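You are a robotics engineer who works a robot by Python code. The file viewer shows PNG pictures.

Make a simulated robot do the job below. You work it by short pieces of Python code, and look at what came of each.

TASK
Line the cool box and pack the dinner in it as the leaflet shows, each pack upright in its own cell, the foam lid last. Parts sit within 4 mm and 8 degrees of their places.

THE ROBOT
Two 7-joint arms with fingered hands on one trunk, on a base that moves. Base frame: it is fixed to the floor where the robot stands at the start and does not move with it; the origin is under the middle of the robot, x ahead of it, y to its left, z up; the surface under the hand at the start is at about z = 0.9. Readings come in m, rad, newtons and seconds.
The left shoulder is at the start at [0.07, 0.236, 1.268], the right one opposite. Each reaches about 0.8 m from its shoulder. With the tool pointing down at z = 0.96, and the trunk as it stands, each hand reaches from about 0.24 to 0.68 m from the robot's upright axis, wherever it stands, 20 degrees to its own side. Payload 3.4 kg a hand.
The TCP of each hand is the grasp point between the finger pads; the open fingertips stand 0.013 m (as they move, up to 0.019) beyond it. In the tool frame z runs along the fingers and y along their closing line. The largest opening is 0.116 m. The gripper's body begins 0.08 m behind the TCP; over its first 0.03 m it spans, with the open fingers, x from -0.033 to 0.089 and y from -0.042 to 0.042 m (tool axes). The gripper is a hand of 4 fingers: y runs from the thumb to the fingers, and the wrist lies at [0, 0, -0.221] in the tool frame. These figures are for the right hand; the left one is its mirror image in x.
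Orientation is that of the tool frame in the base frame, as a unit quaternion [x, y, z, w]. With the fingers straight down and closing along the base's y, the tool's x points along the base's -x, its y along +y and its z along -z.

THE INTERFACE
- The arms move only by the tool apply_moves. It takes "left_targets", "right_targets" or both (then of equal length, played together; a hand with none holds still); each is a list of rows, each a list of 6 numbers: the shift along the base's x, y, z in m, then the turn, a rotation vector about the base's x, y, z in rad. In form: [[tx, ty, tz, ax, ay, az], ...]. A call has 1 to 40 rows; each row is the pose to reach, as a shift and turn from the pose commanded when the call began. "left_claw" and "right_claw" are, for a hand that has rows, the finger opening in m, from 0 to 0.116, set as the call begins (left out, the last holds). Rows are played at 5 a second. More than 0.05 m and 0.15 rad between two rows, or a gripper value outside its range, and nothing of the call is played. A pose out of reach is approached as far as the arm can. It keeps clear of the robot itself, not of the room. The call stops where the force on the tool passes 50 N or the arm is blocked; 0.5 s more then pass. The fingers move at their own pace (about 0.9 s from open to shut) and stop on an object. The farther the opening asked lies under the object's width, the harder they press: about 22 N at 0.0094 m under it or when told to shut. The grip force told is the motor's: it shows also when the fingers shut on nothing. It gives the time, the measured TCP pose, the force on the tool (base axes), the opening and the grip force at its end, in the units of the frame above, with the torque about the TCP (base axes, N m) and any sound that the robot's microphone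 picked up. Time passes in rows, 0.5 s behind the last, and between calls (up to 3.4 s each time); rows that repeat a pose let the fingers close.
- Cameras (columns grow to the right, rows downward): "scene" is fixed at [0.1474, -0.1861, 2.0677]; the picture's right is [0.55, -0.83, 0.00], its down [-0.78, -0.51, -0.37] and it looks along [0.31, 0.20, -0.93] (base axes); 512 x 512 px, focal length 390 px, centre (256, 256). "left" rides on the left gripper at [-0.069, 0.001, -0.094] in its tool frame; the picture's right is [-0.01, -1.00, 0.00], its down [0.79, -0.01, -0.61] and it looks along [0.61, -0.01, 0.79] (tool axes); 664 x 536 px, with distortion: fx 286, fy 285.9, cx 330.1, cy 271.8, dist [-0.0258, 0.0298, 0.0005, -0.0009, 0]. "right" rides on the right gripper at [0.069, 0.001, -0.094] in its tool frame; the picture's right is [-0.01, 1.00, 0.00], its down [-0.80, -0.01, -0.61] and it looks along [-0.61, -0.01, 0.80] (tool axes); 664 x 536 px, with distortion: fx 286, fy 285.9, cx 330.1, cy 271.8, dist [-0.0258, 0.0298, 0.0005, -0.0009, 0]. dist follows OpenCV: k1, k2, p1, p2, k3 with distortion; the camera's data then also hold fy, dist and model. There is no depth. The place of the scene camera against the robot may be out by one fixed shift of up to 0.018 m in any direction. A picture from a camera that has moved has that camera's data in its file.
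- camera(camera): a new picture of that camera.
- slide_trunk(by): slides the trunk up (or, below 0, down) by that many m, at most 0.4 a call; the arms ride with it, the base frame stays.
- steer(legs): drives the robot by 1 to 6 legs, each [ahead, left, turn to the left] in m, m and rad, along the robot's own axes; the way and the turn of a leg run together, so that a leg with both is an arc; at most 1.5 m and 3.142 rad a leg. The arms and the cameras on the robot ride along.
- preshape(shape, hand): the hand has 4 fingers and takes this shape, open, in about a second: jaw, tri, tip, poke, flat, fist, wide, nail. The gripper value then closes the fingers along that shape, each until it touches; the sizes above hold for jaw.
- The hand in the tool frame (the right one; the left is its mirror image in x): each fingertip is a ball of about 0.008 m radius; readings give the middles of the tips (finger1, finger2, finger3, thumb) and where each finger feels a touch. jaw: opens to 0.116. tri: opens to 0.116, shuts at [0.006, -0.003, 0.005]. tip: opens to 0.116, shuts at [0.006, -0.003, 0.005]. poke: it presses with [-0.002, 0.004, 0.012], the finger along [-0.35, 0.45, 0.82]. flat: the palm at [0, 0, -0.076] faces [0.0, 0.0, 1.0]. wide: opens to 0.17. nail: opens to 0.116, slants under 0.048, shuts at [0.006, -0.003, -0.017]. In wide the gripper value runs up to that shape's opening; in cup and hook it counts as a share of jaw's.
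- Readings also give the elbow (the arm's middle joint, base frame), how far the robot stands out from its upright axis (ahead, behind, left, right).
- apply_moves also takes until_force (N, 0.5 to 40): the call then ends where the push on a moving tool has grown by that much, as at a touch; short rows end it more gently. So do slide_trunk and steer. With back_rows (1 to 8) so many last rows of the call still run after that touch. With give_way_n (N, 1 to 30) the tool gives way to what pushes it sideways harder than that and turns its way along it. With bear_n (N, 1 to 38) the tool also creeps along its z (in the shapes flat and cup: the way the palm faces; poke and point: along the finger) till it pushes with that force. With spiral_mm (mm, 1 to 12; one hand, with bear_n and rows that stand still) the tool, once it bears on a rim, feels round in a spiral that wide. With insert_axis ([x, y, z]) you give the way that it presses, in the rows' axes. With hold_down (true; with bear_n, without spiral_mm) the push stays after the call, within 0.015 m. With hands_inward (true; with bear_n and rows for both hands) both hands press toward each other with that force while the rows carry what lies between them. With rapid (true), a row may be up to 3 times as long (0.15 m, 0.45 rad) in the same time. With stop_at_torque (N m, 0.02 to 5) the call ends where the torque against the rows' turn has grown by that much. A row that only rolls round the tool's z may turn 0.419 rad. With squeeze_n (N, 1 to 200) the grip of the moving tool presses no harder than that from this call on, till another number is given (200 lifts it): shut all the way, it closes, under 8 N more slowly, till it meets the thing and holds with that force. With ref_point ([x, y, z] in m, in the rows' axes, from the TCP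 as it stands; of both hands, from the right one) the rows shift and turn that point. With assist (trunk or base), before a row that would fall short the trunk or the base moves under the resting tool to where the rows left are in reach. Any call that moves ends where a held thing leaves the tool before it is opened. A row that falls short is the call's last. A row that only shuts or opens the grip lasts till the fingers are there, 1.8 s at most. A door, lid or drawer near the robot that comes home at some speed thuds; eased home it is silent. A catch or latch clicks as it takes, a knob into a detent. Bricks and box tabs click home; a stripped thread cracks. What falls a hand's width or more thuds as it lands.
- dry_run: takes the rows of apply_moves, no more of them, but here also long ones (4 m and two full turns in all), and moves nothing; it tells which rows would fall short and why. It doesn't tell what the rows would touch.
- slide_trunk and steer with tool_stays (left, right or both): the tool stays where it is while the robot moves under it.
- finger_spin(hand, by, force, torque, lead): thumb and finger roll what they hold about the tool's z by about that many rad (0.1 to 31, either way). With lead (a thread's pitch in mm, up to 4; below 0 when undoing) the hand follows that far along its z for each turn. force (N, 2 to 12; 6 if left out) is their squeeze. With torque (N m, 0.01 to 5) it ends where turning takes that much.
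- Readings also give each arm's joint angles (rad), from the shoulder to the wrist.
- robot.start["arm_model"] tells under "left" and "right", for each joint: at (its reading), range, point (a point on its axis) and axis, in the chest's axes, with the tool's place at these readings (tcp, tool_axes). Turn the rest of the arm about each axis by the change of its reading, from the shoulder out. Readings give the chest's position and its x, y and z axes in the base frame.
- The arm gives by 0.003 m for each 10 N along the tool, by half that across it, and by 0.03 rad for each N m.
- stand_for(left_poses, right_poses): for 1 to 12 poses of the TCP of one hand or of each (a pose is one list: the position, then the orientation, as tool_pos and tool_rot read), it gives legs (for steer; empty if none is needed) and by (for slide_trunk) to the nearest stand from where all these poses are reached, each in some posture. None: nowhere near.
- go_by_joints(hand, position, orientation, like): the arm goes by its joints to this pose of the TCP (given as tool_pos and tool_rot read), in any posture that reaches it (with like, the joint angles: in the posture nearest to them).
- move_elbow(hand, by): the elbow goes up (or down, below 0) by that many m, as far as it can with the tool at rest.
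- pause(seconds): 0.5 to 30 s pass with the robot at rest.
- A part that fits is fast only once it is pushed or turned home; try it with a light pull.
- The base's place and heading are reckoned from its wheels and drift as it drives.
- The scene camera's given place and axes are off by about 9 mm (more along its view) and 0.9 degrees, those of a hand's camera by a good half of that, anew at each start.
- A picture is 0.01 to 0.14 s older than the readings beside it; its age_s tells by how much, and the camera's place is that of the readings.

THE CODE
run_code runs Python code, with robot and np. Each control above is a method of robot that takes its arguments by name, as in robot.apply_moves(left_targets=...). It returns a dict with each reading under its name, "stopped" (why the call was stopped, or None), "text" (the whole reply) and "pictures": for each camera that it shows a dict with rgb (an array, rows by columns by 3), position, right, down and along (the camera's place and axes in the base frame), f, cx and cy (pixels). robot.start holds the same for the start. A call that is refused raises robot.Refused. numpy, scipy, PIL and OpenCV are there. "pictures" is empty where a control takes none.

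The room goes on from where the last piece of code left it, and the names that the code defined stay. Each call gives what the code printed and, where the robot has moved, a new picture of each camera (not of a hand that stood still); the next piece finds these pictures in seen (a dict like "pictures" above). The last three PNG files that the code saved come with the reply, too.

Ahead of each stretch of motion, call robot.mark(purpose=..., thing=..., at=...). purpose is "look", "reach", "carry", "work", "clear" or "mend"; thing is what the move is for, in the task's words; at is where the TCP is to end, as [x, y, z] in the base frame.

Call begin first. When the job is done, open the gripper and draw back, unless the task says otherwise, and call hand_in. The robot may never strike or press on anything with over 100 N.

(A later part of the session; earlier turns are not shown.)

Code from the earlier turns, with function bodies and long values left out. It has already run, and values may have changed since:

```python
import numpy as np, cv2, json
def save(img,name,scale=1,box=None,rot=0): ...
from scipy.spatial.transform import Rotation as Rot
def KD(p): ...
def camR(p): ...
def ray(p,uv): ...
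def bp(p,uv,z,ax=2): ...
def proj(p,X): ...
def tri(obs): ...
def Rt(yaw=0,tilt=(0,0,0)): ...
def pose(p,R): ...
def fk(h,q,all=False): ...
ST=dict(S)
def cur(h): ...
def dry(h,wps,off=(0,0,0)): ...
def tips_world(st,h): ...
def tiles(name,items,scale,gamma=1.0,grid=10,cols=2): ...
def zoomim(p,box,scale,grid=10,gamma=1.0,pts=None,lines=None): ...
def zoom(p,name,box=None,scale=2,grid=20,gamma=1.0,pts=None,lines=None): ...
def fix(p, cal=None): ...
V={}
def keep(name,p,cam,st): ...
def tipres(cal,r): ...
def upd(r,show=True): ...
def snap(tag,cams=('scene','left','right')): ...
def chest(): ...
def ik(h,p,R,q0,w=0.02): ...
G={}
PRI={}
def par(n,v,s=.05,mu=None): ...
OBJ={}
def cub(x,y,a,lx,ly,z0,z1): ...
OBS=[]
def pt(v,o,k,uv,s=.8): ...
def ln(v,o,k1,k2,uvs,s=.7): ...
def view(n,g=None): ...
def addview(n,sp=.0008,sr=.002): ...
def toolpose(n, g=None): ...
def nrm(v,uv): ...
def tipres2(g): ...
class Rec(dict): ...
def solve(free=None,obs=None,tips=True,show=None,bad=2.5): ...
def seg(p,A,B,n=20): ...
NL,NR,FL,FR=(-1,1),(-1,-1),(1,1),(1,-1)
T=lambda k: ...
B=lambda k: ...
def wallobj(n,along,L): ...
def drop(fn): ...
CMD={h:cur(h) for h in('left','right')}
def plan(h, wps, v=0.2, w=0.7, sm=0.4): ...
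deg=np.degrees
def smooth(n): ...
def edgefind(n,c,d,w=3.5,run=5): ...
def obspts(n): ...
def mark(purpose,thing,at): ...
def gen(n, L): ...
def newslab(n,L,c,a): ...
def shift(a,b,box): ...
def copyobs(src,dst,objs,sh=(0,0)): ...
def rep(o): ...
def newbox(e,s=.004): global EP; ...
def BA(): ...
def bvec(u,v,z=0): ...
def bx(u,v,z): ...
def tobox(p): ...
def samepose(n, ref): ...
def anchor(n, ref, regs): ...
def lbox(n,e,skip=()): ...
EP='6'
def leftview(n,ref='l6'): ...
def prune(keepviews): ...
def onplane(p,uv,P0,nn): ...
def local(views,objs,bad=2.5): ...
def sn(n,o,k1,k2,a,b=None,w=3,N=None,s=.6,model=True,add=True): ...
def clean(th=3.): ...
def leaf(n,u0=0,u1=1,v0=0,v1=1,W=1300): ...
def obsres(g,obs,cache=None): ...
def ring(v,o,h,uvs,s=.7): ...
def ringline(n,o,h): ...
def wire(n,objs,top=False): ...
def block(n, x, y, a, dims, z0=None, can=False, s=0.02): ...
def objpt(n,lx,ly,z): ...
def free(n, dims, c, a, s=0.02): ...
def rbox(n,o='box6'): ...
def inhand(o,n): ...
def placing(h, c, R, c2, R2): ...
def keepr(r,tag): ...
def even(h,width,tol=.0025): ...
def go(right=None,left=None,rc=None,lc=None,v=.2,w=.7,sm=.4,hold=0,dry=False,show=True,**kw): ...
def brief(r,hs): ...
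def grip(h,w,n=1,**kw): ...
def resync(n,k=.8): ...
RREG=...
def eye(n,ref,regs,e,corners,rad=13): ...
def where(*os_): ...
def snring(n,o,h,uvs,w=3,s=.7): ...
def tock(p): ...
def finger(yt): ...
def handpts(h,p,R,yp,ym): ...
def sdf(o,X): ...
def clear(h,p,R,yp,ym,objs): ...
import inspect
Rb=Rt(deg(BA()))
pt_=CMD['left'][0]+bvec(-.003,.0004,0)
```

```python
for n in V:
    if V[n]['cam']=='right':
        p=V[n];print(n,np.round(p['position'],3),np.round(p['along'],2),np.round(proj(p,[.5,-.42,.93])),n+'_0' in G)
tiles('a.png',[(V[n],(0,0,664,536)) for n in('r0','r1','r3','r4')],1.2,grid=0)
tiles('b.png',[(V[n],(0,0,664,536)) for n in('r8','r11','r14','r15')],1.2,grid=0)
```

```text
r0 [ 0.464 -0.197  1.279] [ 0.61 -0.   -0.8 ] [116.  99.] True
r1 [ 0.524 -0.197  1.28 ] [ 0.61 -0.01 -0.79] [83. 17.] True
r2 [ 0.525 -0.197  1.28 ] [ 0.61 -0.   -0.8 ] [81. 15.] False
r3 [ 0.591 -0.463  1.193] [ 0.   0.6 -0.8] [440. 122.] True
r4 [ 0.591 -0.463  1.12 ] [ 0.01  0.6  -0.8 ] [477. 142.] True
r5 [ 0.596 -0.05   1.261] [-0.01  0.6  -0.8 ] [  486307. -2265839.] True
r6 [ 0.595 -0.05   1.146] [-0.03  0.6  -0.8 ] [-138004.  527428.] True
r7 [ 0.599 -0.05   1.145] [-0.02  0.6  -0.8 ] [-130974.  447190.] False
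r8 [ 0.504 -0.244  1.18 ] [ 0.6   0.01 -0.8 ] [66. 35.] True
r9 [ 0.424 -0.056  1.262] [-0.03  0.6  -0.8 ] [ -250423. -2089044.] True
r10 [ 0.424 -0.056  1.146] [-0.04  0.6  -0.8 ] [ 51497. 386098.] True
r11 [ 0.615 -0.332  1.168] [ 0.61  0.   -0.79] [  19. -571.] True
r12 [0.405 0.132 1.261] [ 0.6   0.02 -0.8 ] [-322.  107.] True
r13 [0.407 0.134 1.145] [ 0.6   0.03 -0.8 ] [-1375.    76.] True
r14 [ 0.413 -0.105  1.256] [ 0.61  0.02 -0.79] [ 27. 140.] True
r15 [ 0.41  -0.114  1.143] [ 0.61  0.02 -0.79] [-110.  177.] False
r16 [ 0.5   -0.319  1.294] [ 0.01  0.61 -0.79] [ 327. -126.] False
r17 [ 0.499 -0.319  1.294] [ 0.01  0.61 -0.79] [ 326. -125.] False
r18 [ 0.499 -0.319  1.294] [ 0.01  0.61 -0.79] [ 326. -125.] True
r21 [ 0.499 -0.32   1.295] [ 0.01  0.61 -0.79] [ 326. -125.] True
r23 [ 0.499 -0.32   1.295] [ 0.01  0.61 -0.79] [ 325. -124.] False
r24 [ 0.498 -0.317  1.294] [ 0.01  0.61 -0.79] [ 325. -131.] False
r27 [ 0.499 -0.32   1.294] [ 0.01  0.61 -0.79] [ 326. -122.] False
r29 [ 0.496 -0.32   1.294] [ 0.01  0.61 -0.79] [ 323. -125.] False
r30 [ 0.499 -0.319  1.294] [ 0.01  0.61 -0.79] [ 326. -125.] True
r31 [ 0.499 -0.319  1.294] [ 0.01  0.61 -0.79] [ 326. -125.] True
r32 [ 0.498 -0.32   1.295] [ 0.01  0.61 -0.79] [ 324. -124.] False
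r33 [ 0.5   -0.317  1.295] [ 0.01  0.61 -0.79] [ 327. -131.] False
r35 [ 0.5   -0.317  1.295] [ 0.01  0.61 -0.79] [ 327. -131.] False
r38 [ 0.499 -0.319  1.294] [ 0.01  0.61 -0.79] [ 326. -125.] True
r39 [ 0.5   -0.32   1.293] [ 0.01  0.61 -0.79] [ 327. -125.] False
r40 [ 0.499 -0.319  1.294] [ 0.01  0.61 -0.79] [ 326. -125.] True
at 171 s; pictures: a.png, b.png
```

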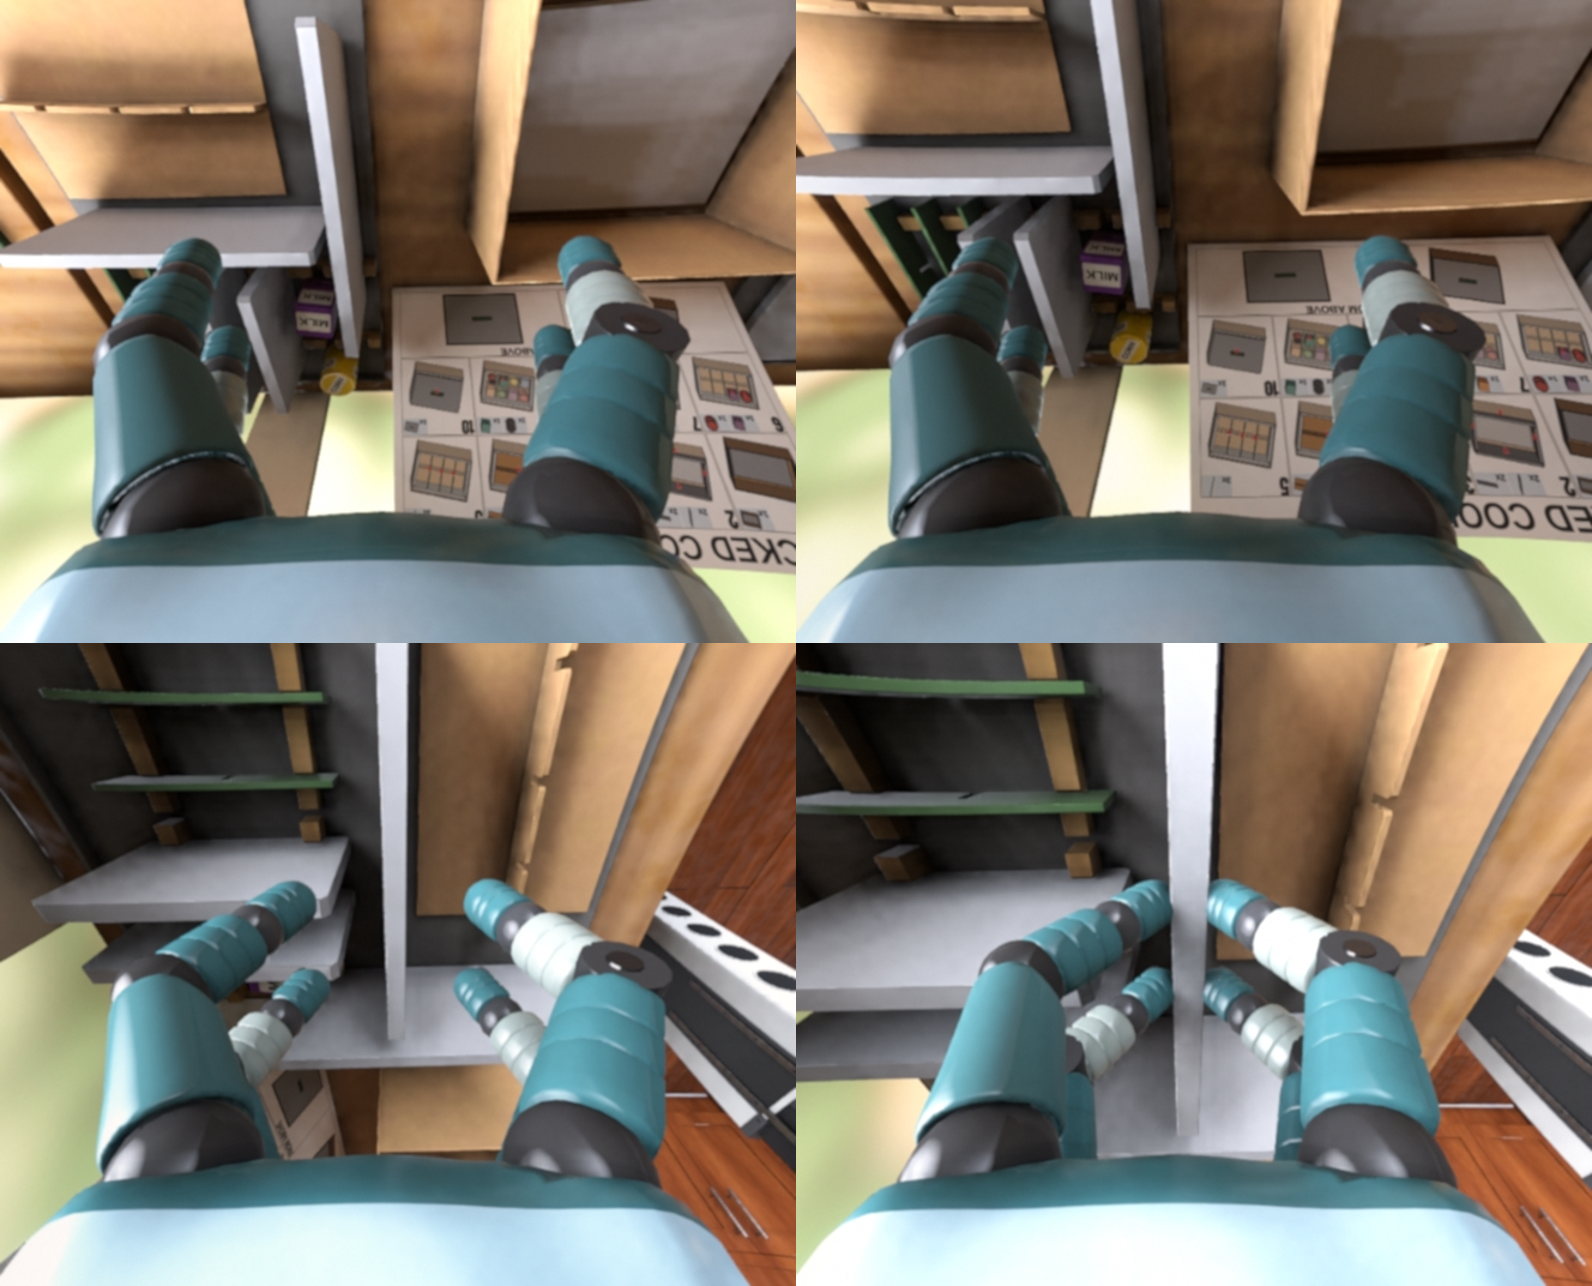

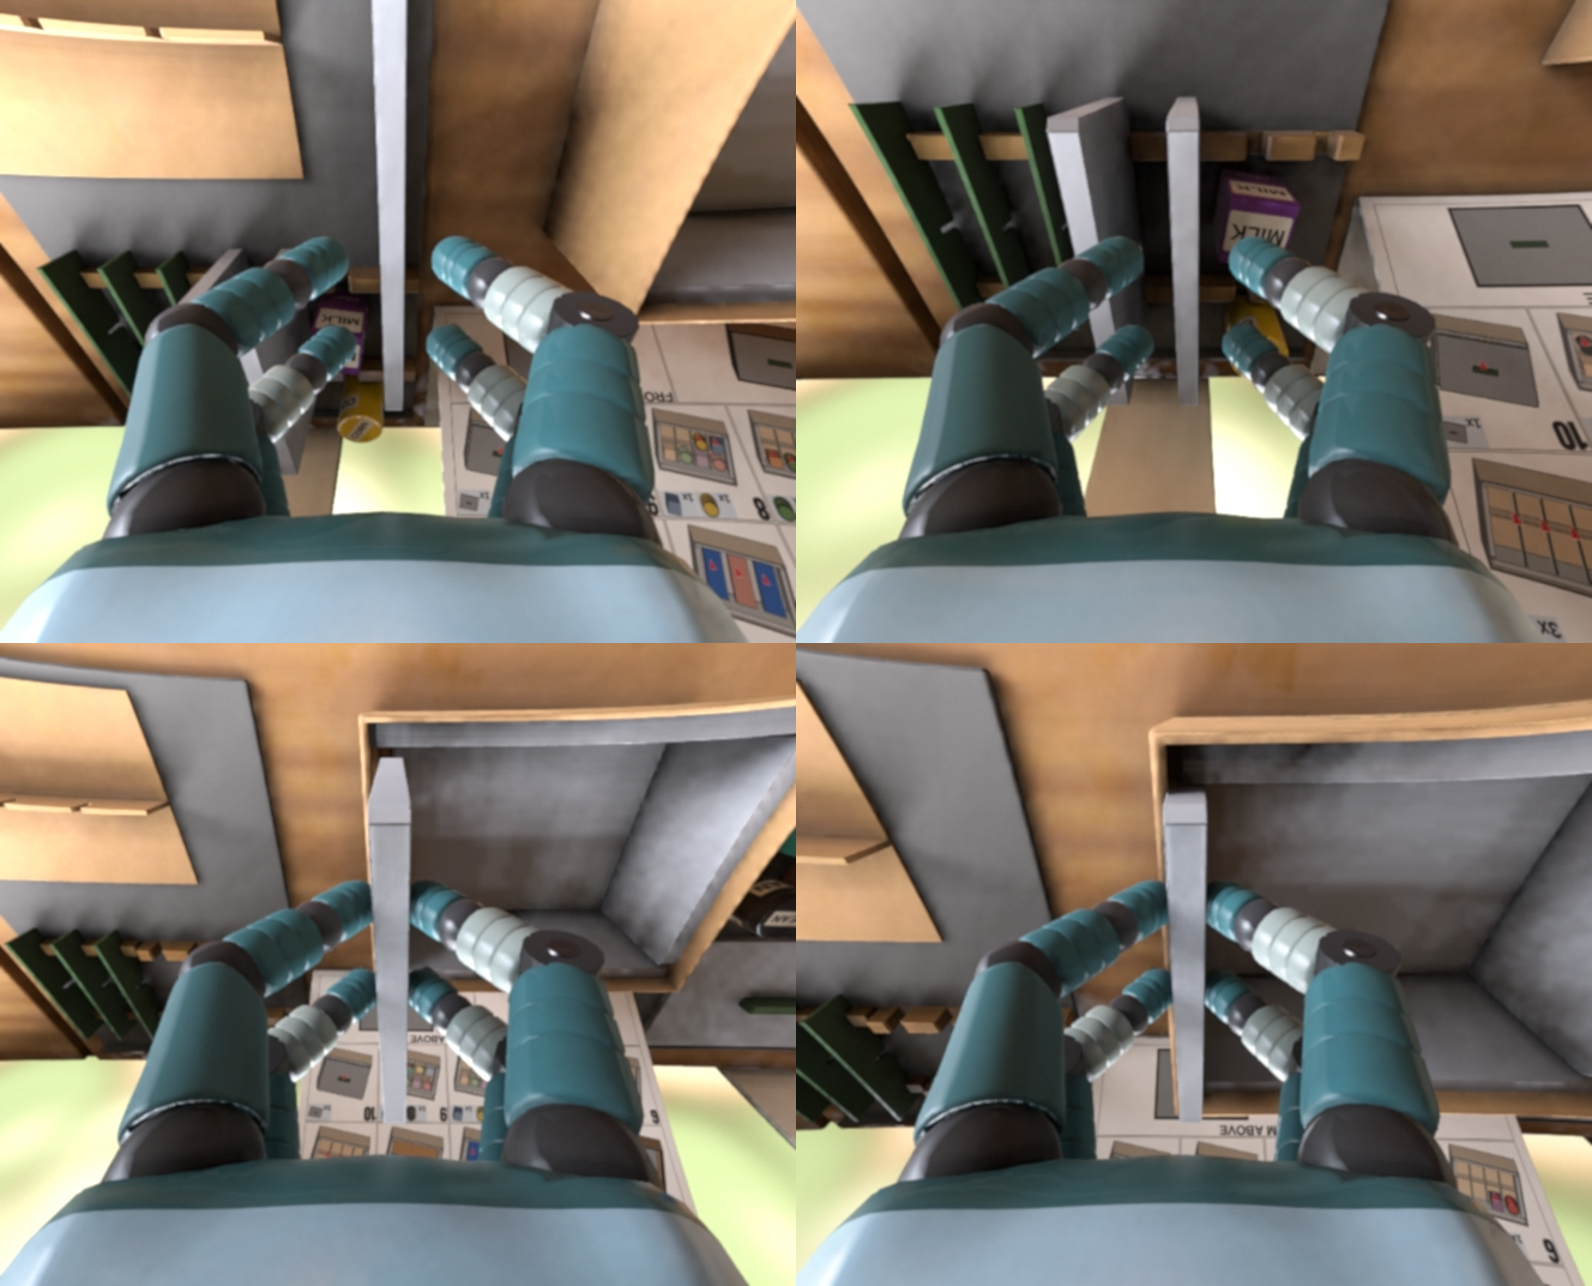

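```python
tiles('a.png',[(V['r0'],(0,60,260,190)),(V['r14'],(0,20,260,210)),(V['r40'],(240,0,440,100))],4,grid=10,cols=1)
tiles('b.png',[(V['r3'],(340,0,570,250)),(V['r4'],(340,0,570,280))],4,grid=10,cols=2)
tiles('c.png',[(V['r8'],(0,0,270,160)),(V['r1'],(0,0,270,130)),(V['r15'],(0,100,270,260))],4,grid=10,cols=1)
```

```text
at 171 s; pictures: b.png, c.png
```

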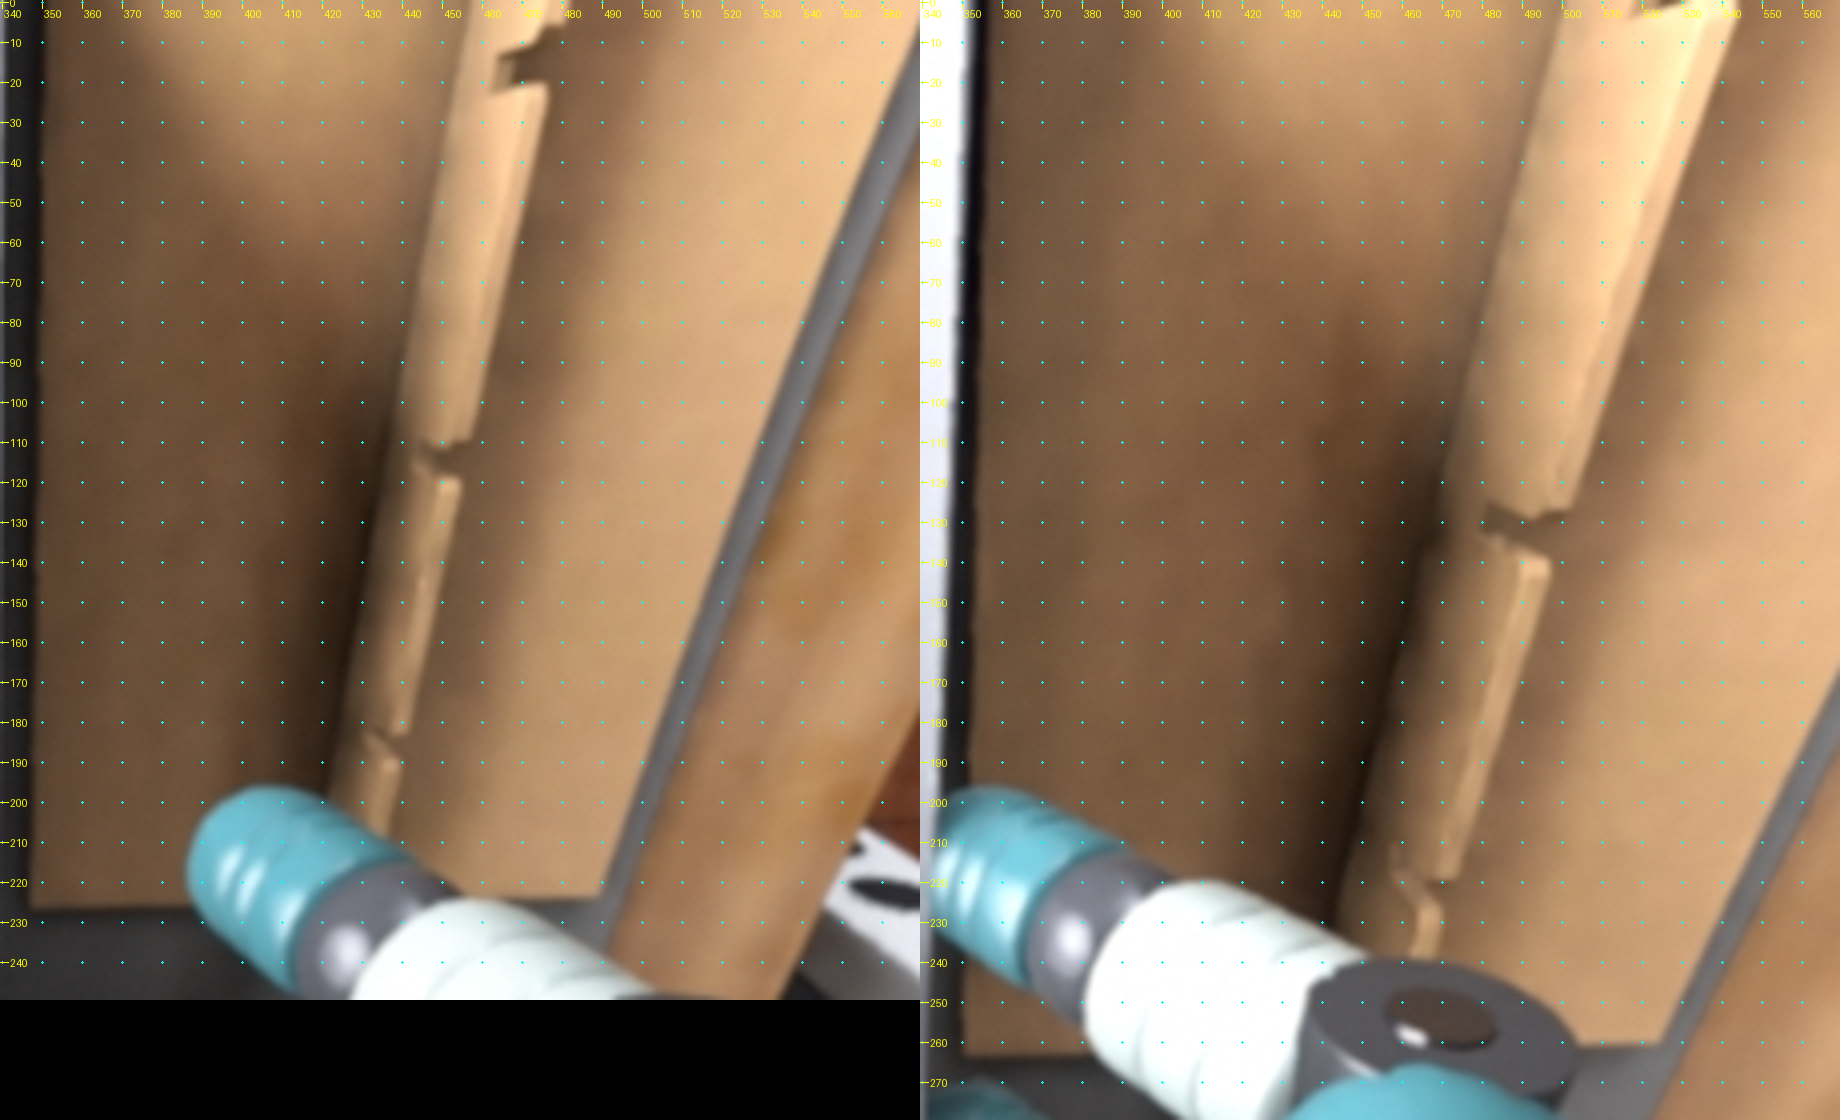

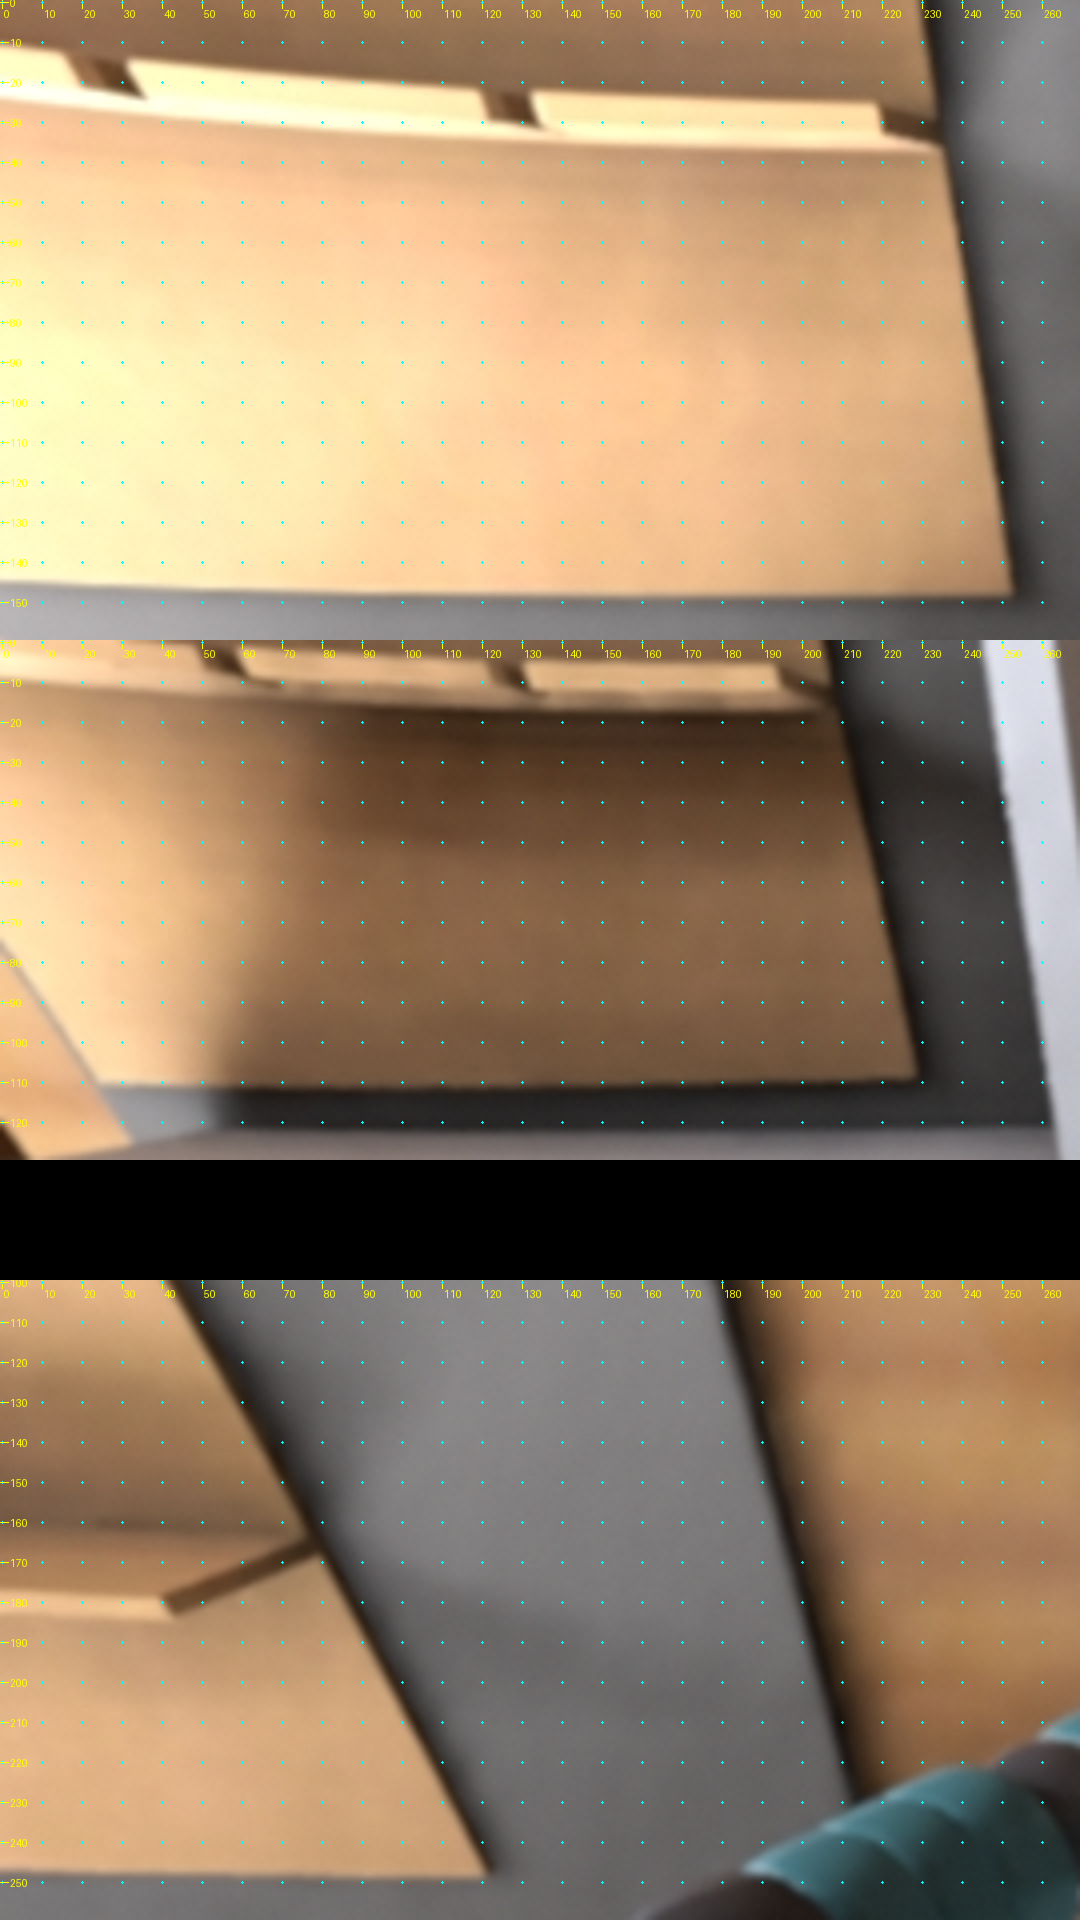

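```python
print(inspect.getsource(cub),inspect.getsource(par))
for k,v,s in(('eW',.16,.01),('eL',.23,.01),('eT',.003,.001),('gT',.004,.002),('gH',.05,.02),('gP',.058,.005),('gS',.006,.002),('gD',.025,.01)): par(k,v,s)
def deck(n,x,y,z,a,s=.02,sz=.0005,st=.002):
    # x,y,z: middle of the plate's underside
    for k,v,q in(('x',x,s),('y',y,s),('z',z,sz),('a',a,.2),('p',0,st),('r',0,st)): par(n+k,v,q)
    def mk(fn):
        def F(g):
            R=Rot.from_euler('ZYX',[g[n+'a'],g[n+'p'],g[n+'r']]).as_matrix();c=np.array([g[n+'x'],g[n+'y'],g[n+'z']]);f=fn(g)
            return lambda k:c+R@f(k)
        return F
    OBJ[n]=mk(lambda g:cub(0,0,0,g['eW'],g['eL'],0,g['eT']))
    OBJ[n+'V']=mk(lambda g:cub(0,0,0,g['gT'],g['eL'],g['eT'],g['eT']+g['gH']))
    for i,sfx in((-1,'R'),(0,'M'),(1,'L')):
        OBJ[n+sfx]=mk(lambda g,i=i:cub(0,i*g['gP'],0,g['gT'],g['gS'],g['eT']+g['gH']-g['gD'],g['eT']+g['gH']))
deck('dk',.50,-.425,G['zt']+G['mt'],0)
pt('r3','dk',T(FL),(347.2,226.2));pt('r3','dk',T(NL),(489.2,223.5))
pt('r4','dk',T(FL),(350.5,263.2));pt('r4','dk',T(NL),(524.2,260))
pt('r8','dk',T(FL),(253,148.5));pt('r8','dkV',T(NL),(218.7,25));pt('r8','dkV',T(FL),(220.3,32.5))
pt('r1','dk',T(FL),(229,109));pt('r1','dk',T(FR),(24,110))
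pt('r15','dk',T(FL),(121.5,248.5));pt('r15','dkV',T(NL),(39.5,179));pt('r15','dkV',T(FL),(43,184))
DIM=('eW','eL','eT','gT','gH','gP','gS','gD')
def fitdeck(n='dk',views=False):
    obs=[o for o in OBS if o[1].startswith(n)]
    solve(free=lambda k:k[:-1]==n or k in DIM or k.startswith('r15_'),obs=obs,tips=False)
fitdeck()
DK=['dk','dkV','dkR','dkM','dkL']
tiles('a.png',[(V['r0'],(0,60,260,190),None,wire('r0',DK)),(V['r14'],(0,20,260,210),None,wire('r14',DK))],4,grid=10,cols=1)
tiles('b.png',[(V['r40'],(240,0,440,100),None,wire('r40',DK)),(V['r8'],(0,0,270,160),None,wire('r8',DK))],4,grid=10,cols=1)
```

```text
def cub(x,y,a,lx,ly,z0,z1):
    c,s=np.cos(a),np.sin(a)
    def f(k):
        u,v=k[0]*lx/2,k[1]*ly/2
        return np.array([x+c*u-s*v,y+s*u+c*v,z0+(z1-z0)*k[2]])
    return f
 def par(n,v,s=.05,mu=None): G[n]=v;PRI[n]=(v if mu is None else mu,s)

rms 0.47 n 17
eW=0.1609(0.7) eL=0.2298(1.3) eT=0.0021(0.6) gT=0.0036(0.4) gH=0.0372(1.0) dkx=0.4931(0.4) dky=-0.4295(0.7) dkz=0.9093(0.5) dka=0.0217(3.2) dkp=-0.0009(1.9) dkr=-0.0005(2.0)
at 171 s; pictures: a.png, b.png
```

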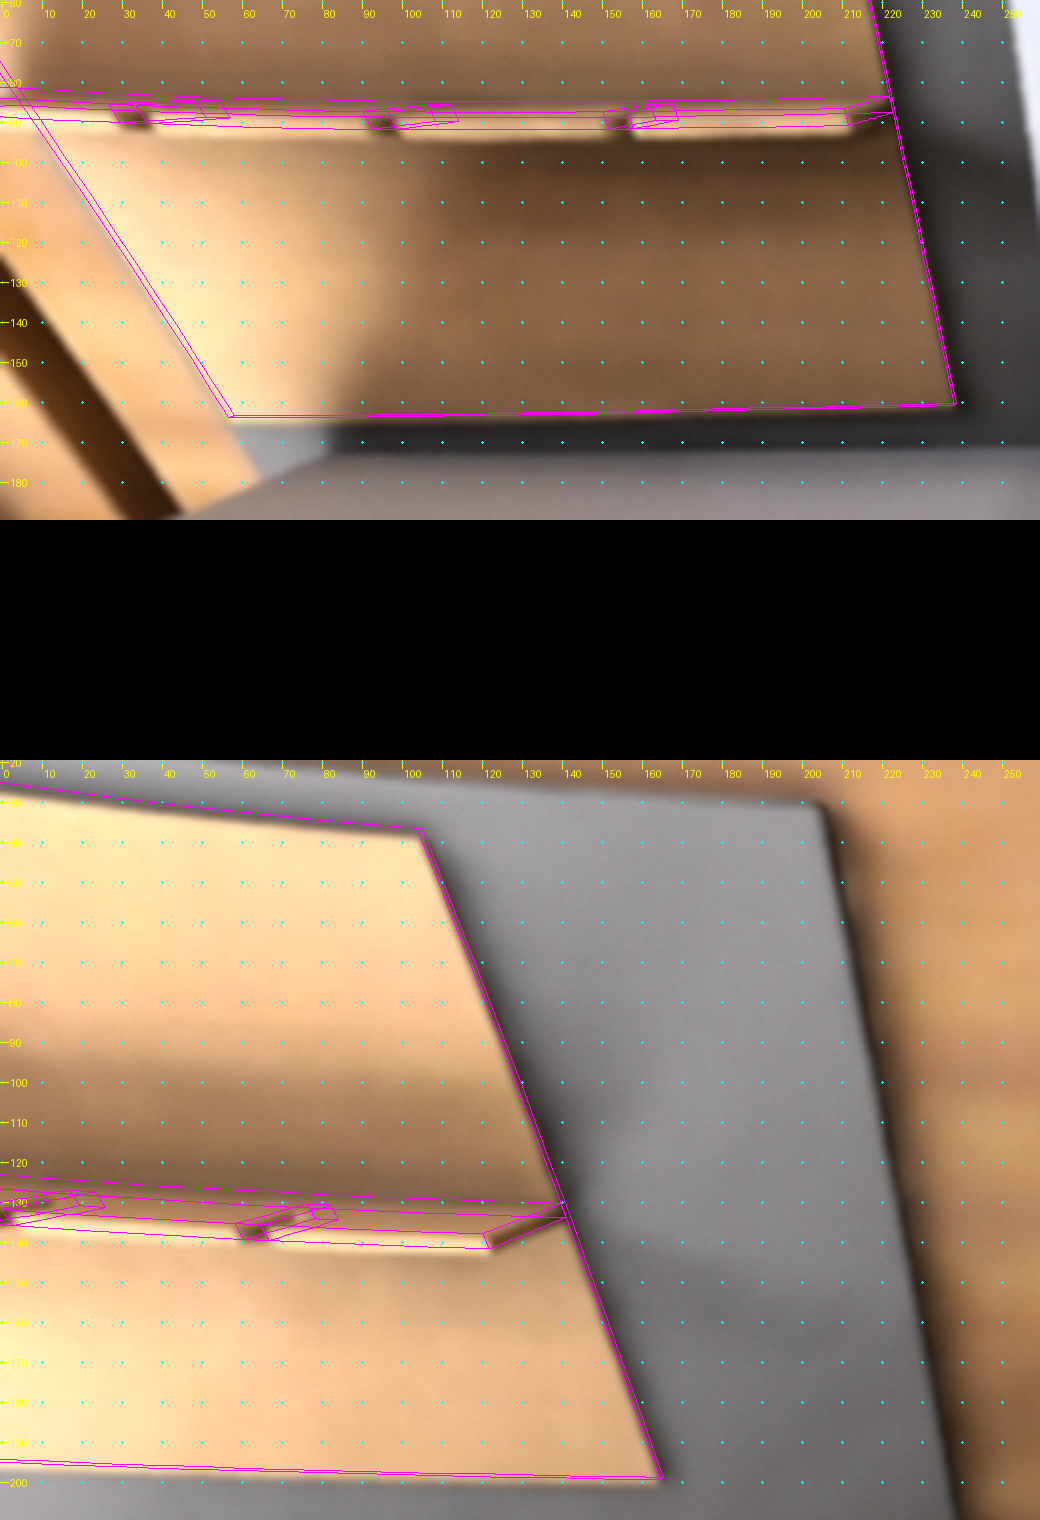

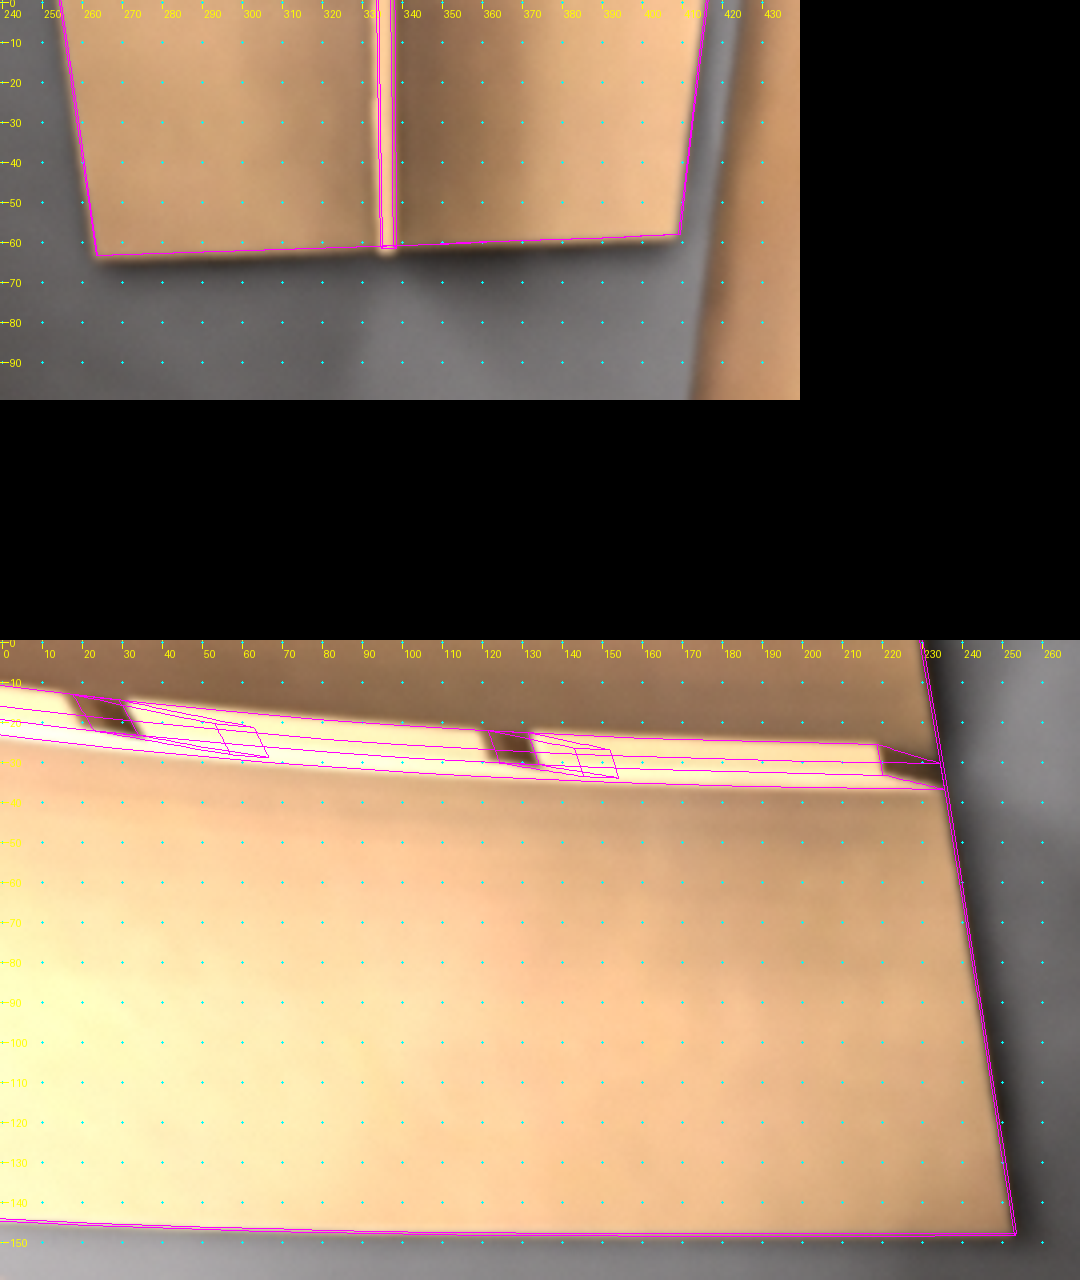

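```python
pt('r0','dk',T(FL),(238,161.5));pt('r0','dk',T(FR),(57,165));pt('r0','dkV',T(FL),(212,93.5),1.2)
pt('r14','dk',T(NL),(104.5,38.7));pt('r14','dk',T(FL),(164.5,200.5));pt('r14','dkV',T(FL),(122,143.3))
pt('r40','dk',T(FL),(263,64.3));pt('r40','dk',T(NL),(409.5,59.3));pt('r40','dkV',T(FL),(334,63));pt('r40','dkV',T(NL),(338.7,63))
pt('r8','dkL',T(NR),(119.5,22));pt('r8','dkL',T(NL),(132,22.5));pt('r8','dkL',T(FR),(122.3,29.5));pt('r8','dkL',T(FL),(134.5,30.5))
pt('r8','dkM',T(NR),(16,13));pt('r8','dkM',T(NL),(31,14.3));pt('r8','dkM',T(FR),(20.5,21));pt('r8','dkM',T(FL),(35,23))
pt('r3','dkR',T(NL),(476,20.5));pt('r3','dkR',T(NR),(480,5.5));pt('r3','dkM',T(NR),(457,109.5));pt('r3','dkM',T(NL),(454.5,119));pt('r3','dkL',T(NR),(441,182.5));pt('r3','dkL',T(NL),(439.5,189))
pt('r3','dkR',B(FL),(462,23),1.5);pt('r3','dkR',B(FR),(464,13.5),1.5)
pt('r4','dkM',T(NR),(502,126.5));pt('r4','dkM',T(NL),(497,139.5));pt('r4','dkL',T(NR),(473,219));pt('r4','dkL',T(NL),(470,225.5));pt('r4','dkM',B(FR),(482,125),1.5);pt('r4','dkM',B(FL),(480,132.5),1.5)
def fitdeck(n='dk'):
    obs=[o for o in OBS if o[1].startswith(n)];vs={o[0] for o in obs}
    obs=[o for o in OBS if o[0] in vs]
    solve(free=lambda k:k[:-1]==n or k in DIM or any(k.startswith(v+'_') for v in vs),obs=obs,tips=False)
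fitdeck()
tiles('b.png',[(V['r3'],(400,0,500,210),None,wire('r3',DK)),(V['r4'],(430,0,550,250),None,wire('r4',DK))],5,grid=0,cols=2)
```

```text
rms 0.8 n 62
eW=0.1607(0.5) eL=0.2315(0.5) eT=0.0020(0.6) gT=0.0035(0.2) gH=0.0362(0.5) gP=0.0577(0.2) gS=0.0069(0.2) gD=0.0166(1.3) dkx=0.4937(0.2) dky=-0.4303(0.2) dkz=0.9092(0.5) dka=0.0219(1.5) dkp=-0.0003(1.8) dkr=0.0013(1.7)
at 171 s; pictures: b.png
```

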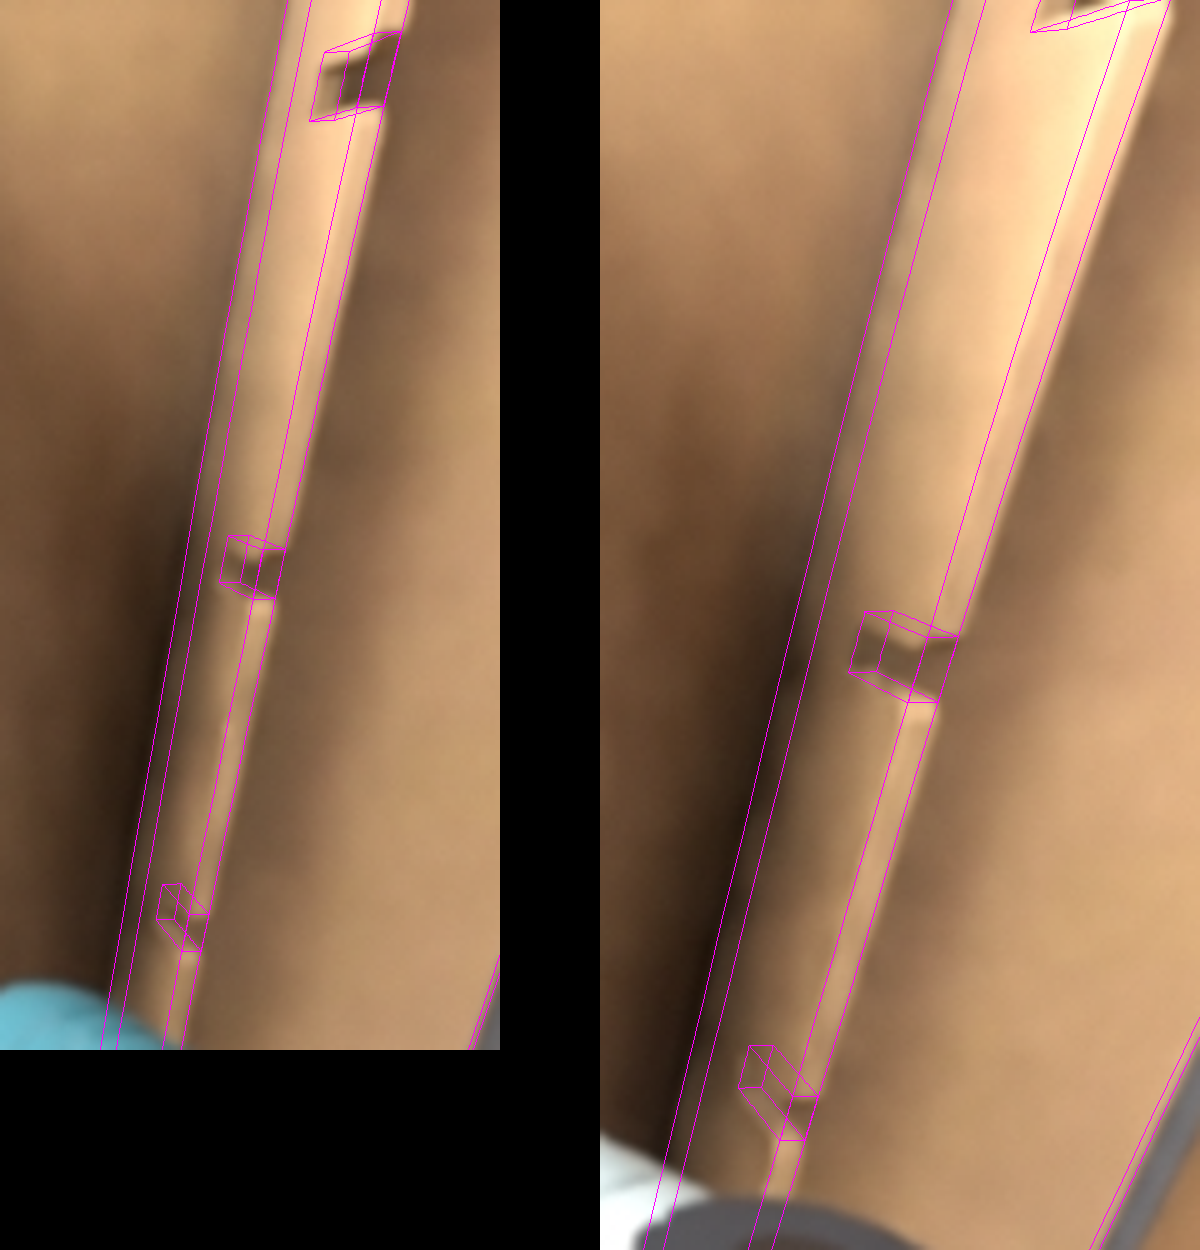

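```python
pd=np.array([G['dkx'],G['dky'],.9425]);Rd=Rt(90+deg(G['dka']))
pe=np.array([.495,.24,1.17]);Re=Rt(90+deg(BA()))
pl=CMD['left'][0]
L=[(pl+[0,.02,.05],Rt(15)),(pe,Re)]
Rr=[(pd+[0,.03,.09],Rd),(pd+[0,0,.035],Rd,.12),(pd,Rd,.07)]
go(right=Rr,left=L,dry=True)
mark('reach','cardboard deck',pd)
go(right=Rr,left=L,rc=.03,lc=.116,squeeze_n=200)
snap('41')
addview('r41');addview('l41')
zoom(V['r41'],'a.png',scale=1.5,grid=0,lines=wire('r41',DK))
zoom(V['l41'],'b.png',(180,130,480,430),scale=3.3,grid=10,lines=wire('l41',['box30','ck4','b1g','b2g'],top=True))
```

```text
14 ['every row is in reach']
t=174.2 stopped=None
 r pos [ 0.4936 -0.4305  0.9435] ypr [90.6 -0.2  0.1] F [-0.5, 0.9, -0.3] open 0.0309 grip 0.1 touch None
 l pos [0.4948 0.2399 1.1711] ypr [92.6  0.2  0.1] F [0.5, -0.4, 0.1] open 0.1157 grip 0.0 touch None
  r meas-cmd mm [-0.1 -0.2  1. ] deg [ 0.24  0.08 -0.6 ]
  l meas-cmd mm [-0.2 -0.1  1.1] deg [-0.24  0.08 -0.19]
at 174 s; pictures: scene, right, left, a.png, b.png
```

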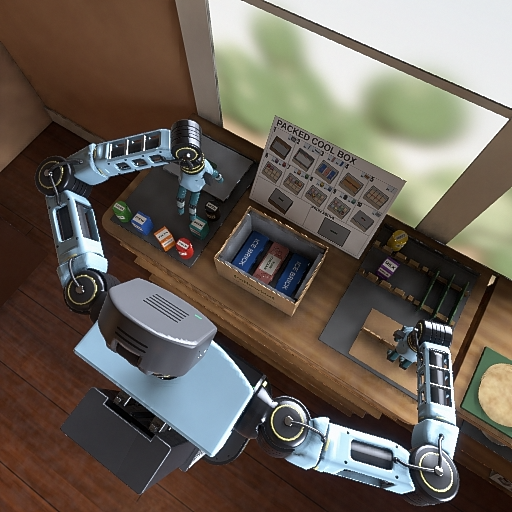

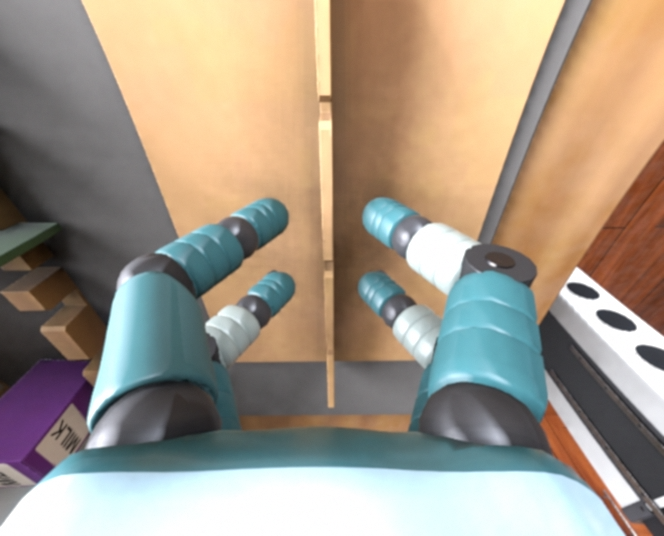

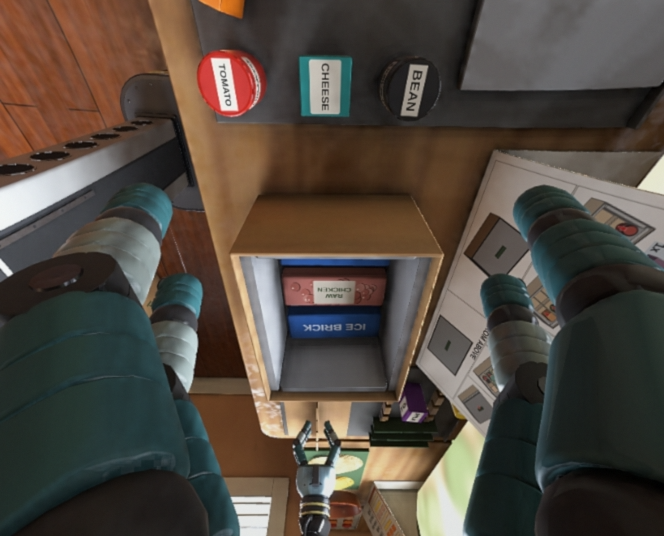

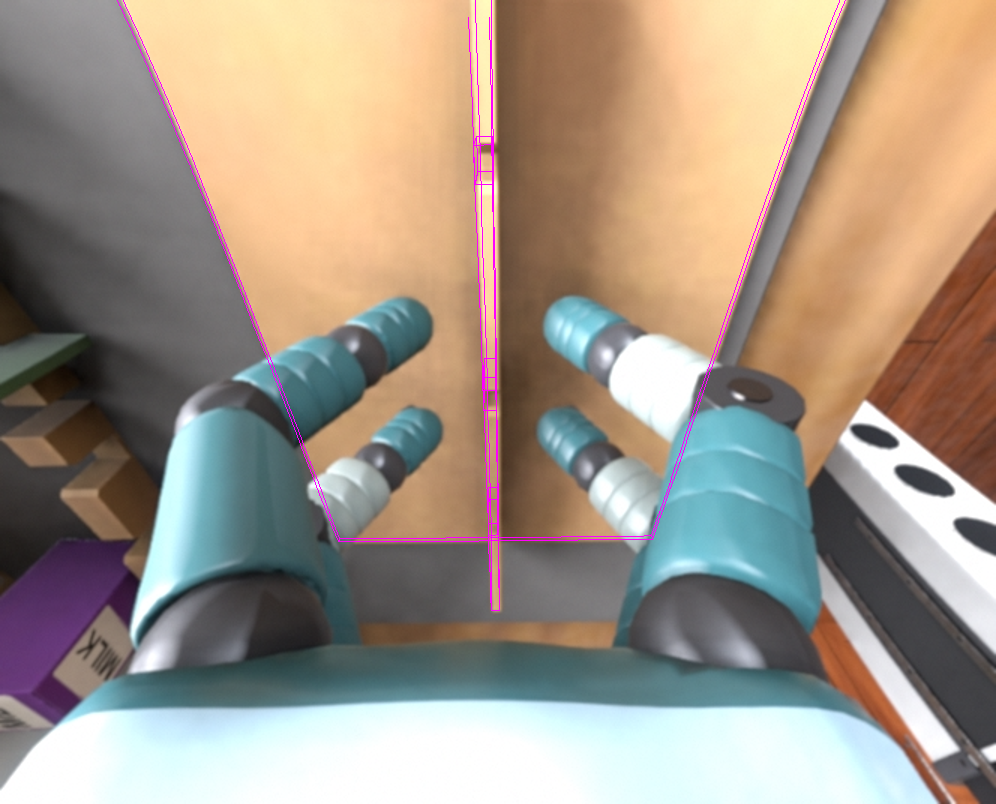

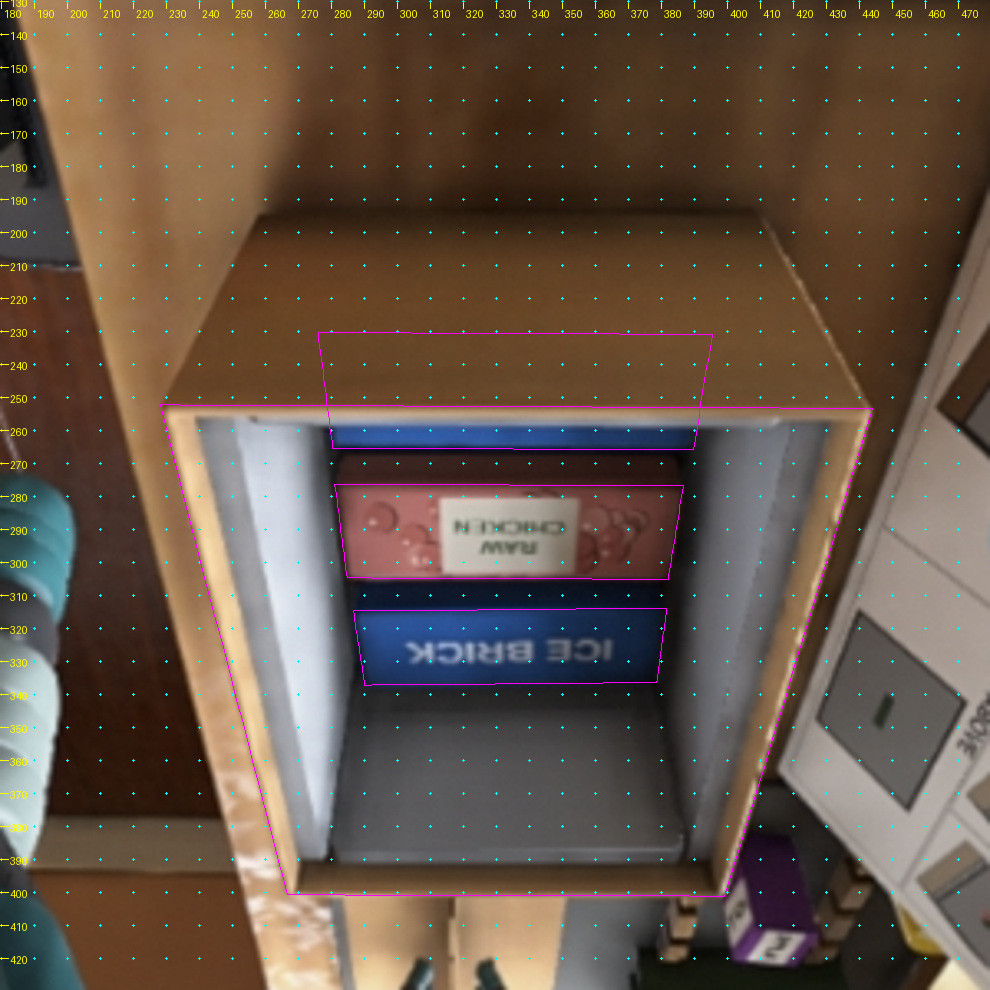

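```python
grip('right',0.0,squeeze_n=15)
ok=even('right',.0035)
snap('42',('right',))
addview('r42')
zoom(V['r42'],'a.png',(150,0,520,430),scale=2.5,grid=20,lines=wire('r42',DK))
zoom(V['l41'],'b.png',(220,235,455,410),scale=5,grid=10,gamma=.8)
```

```text
t=176.8 stopped=None
 r pos [ 0.4935 -0.4304  0.9435] ypr [90.6 -0.2  0.1] F [0.03, -0.03, -0.12] open 0.0025 grip 15.1 touch [[0.0175, 0.0036, 0.0045], [-0.019, 0.0039, 0.0034], [-0.0185, -0.0001, 0.0038], [0.0193, -0.0006, 0.0028]]
even grip: True
at 177 s; pictures: scene, right, a.png, b.png
```

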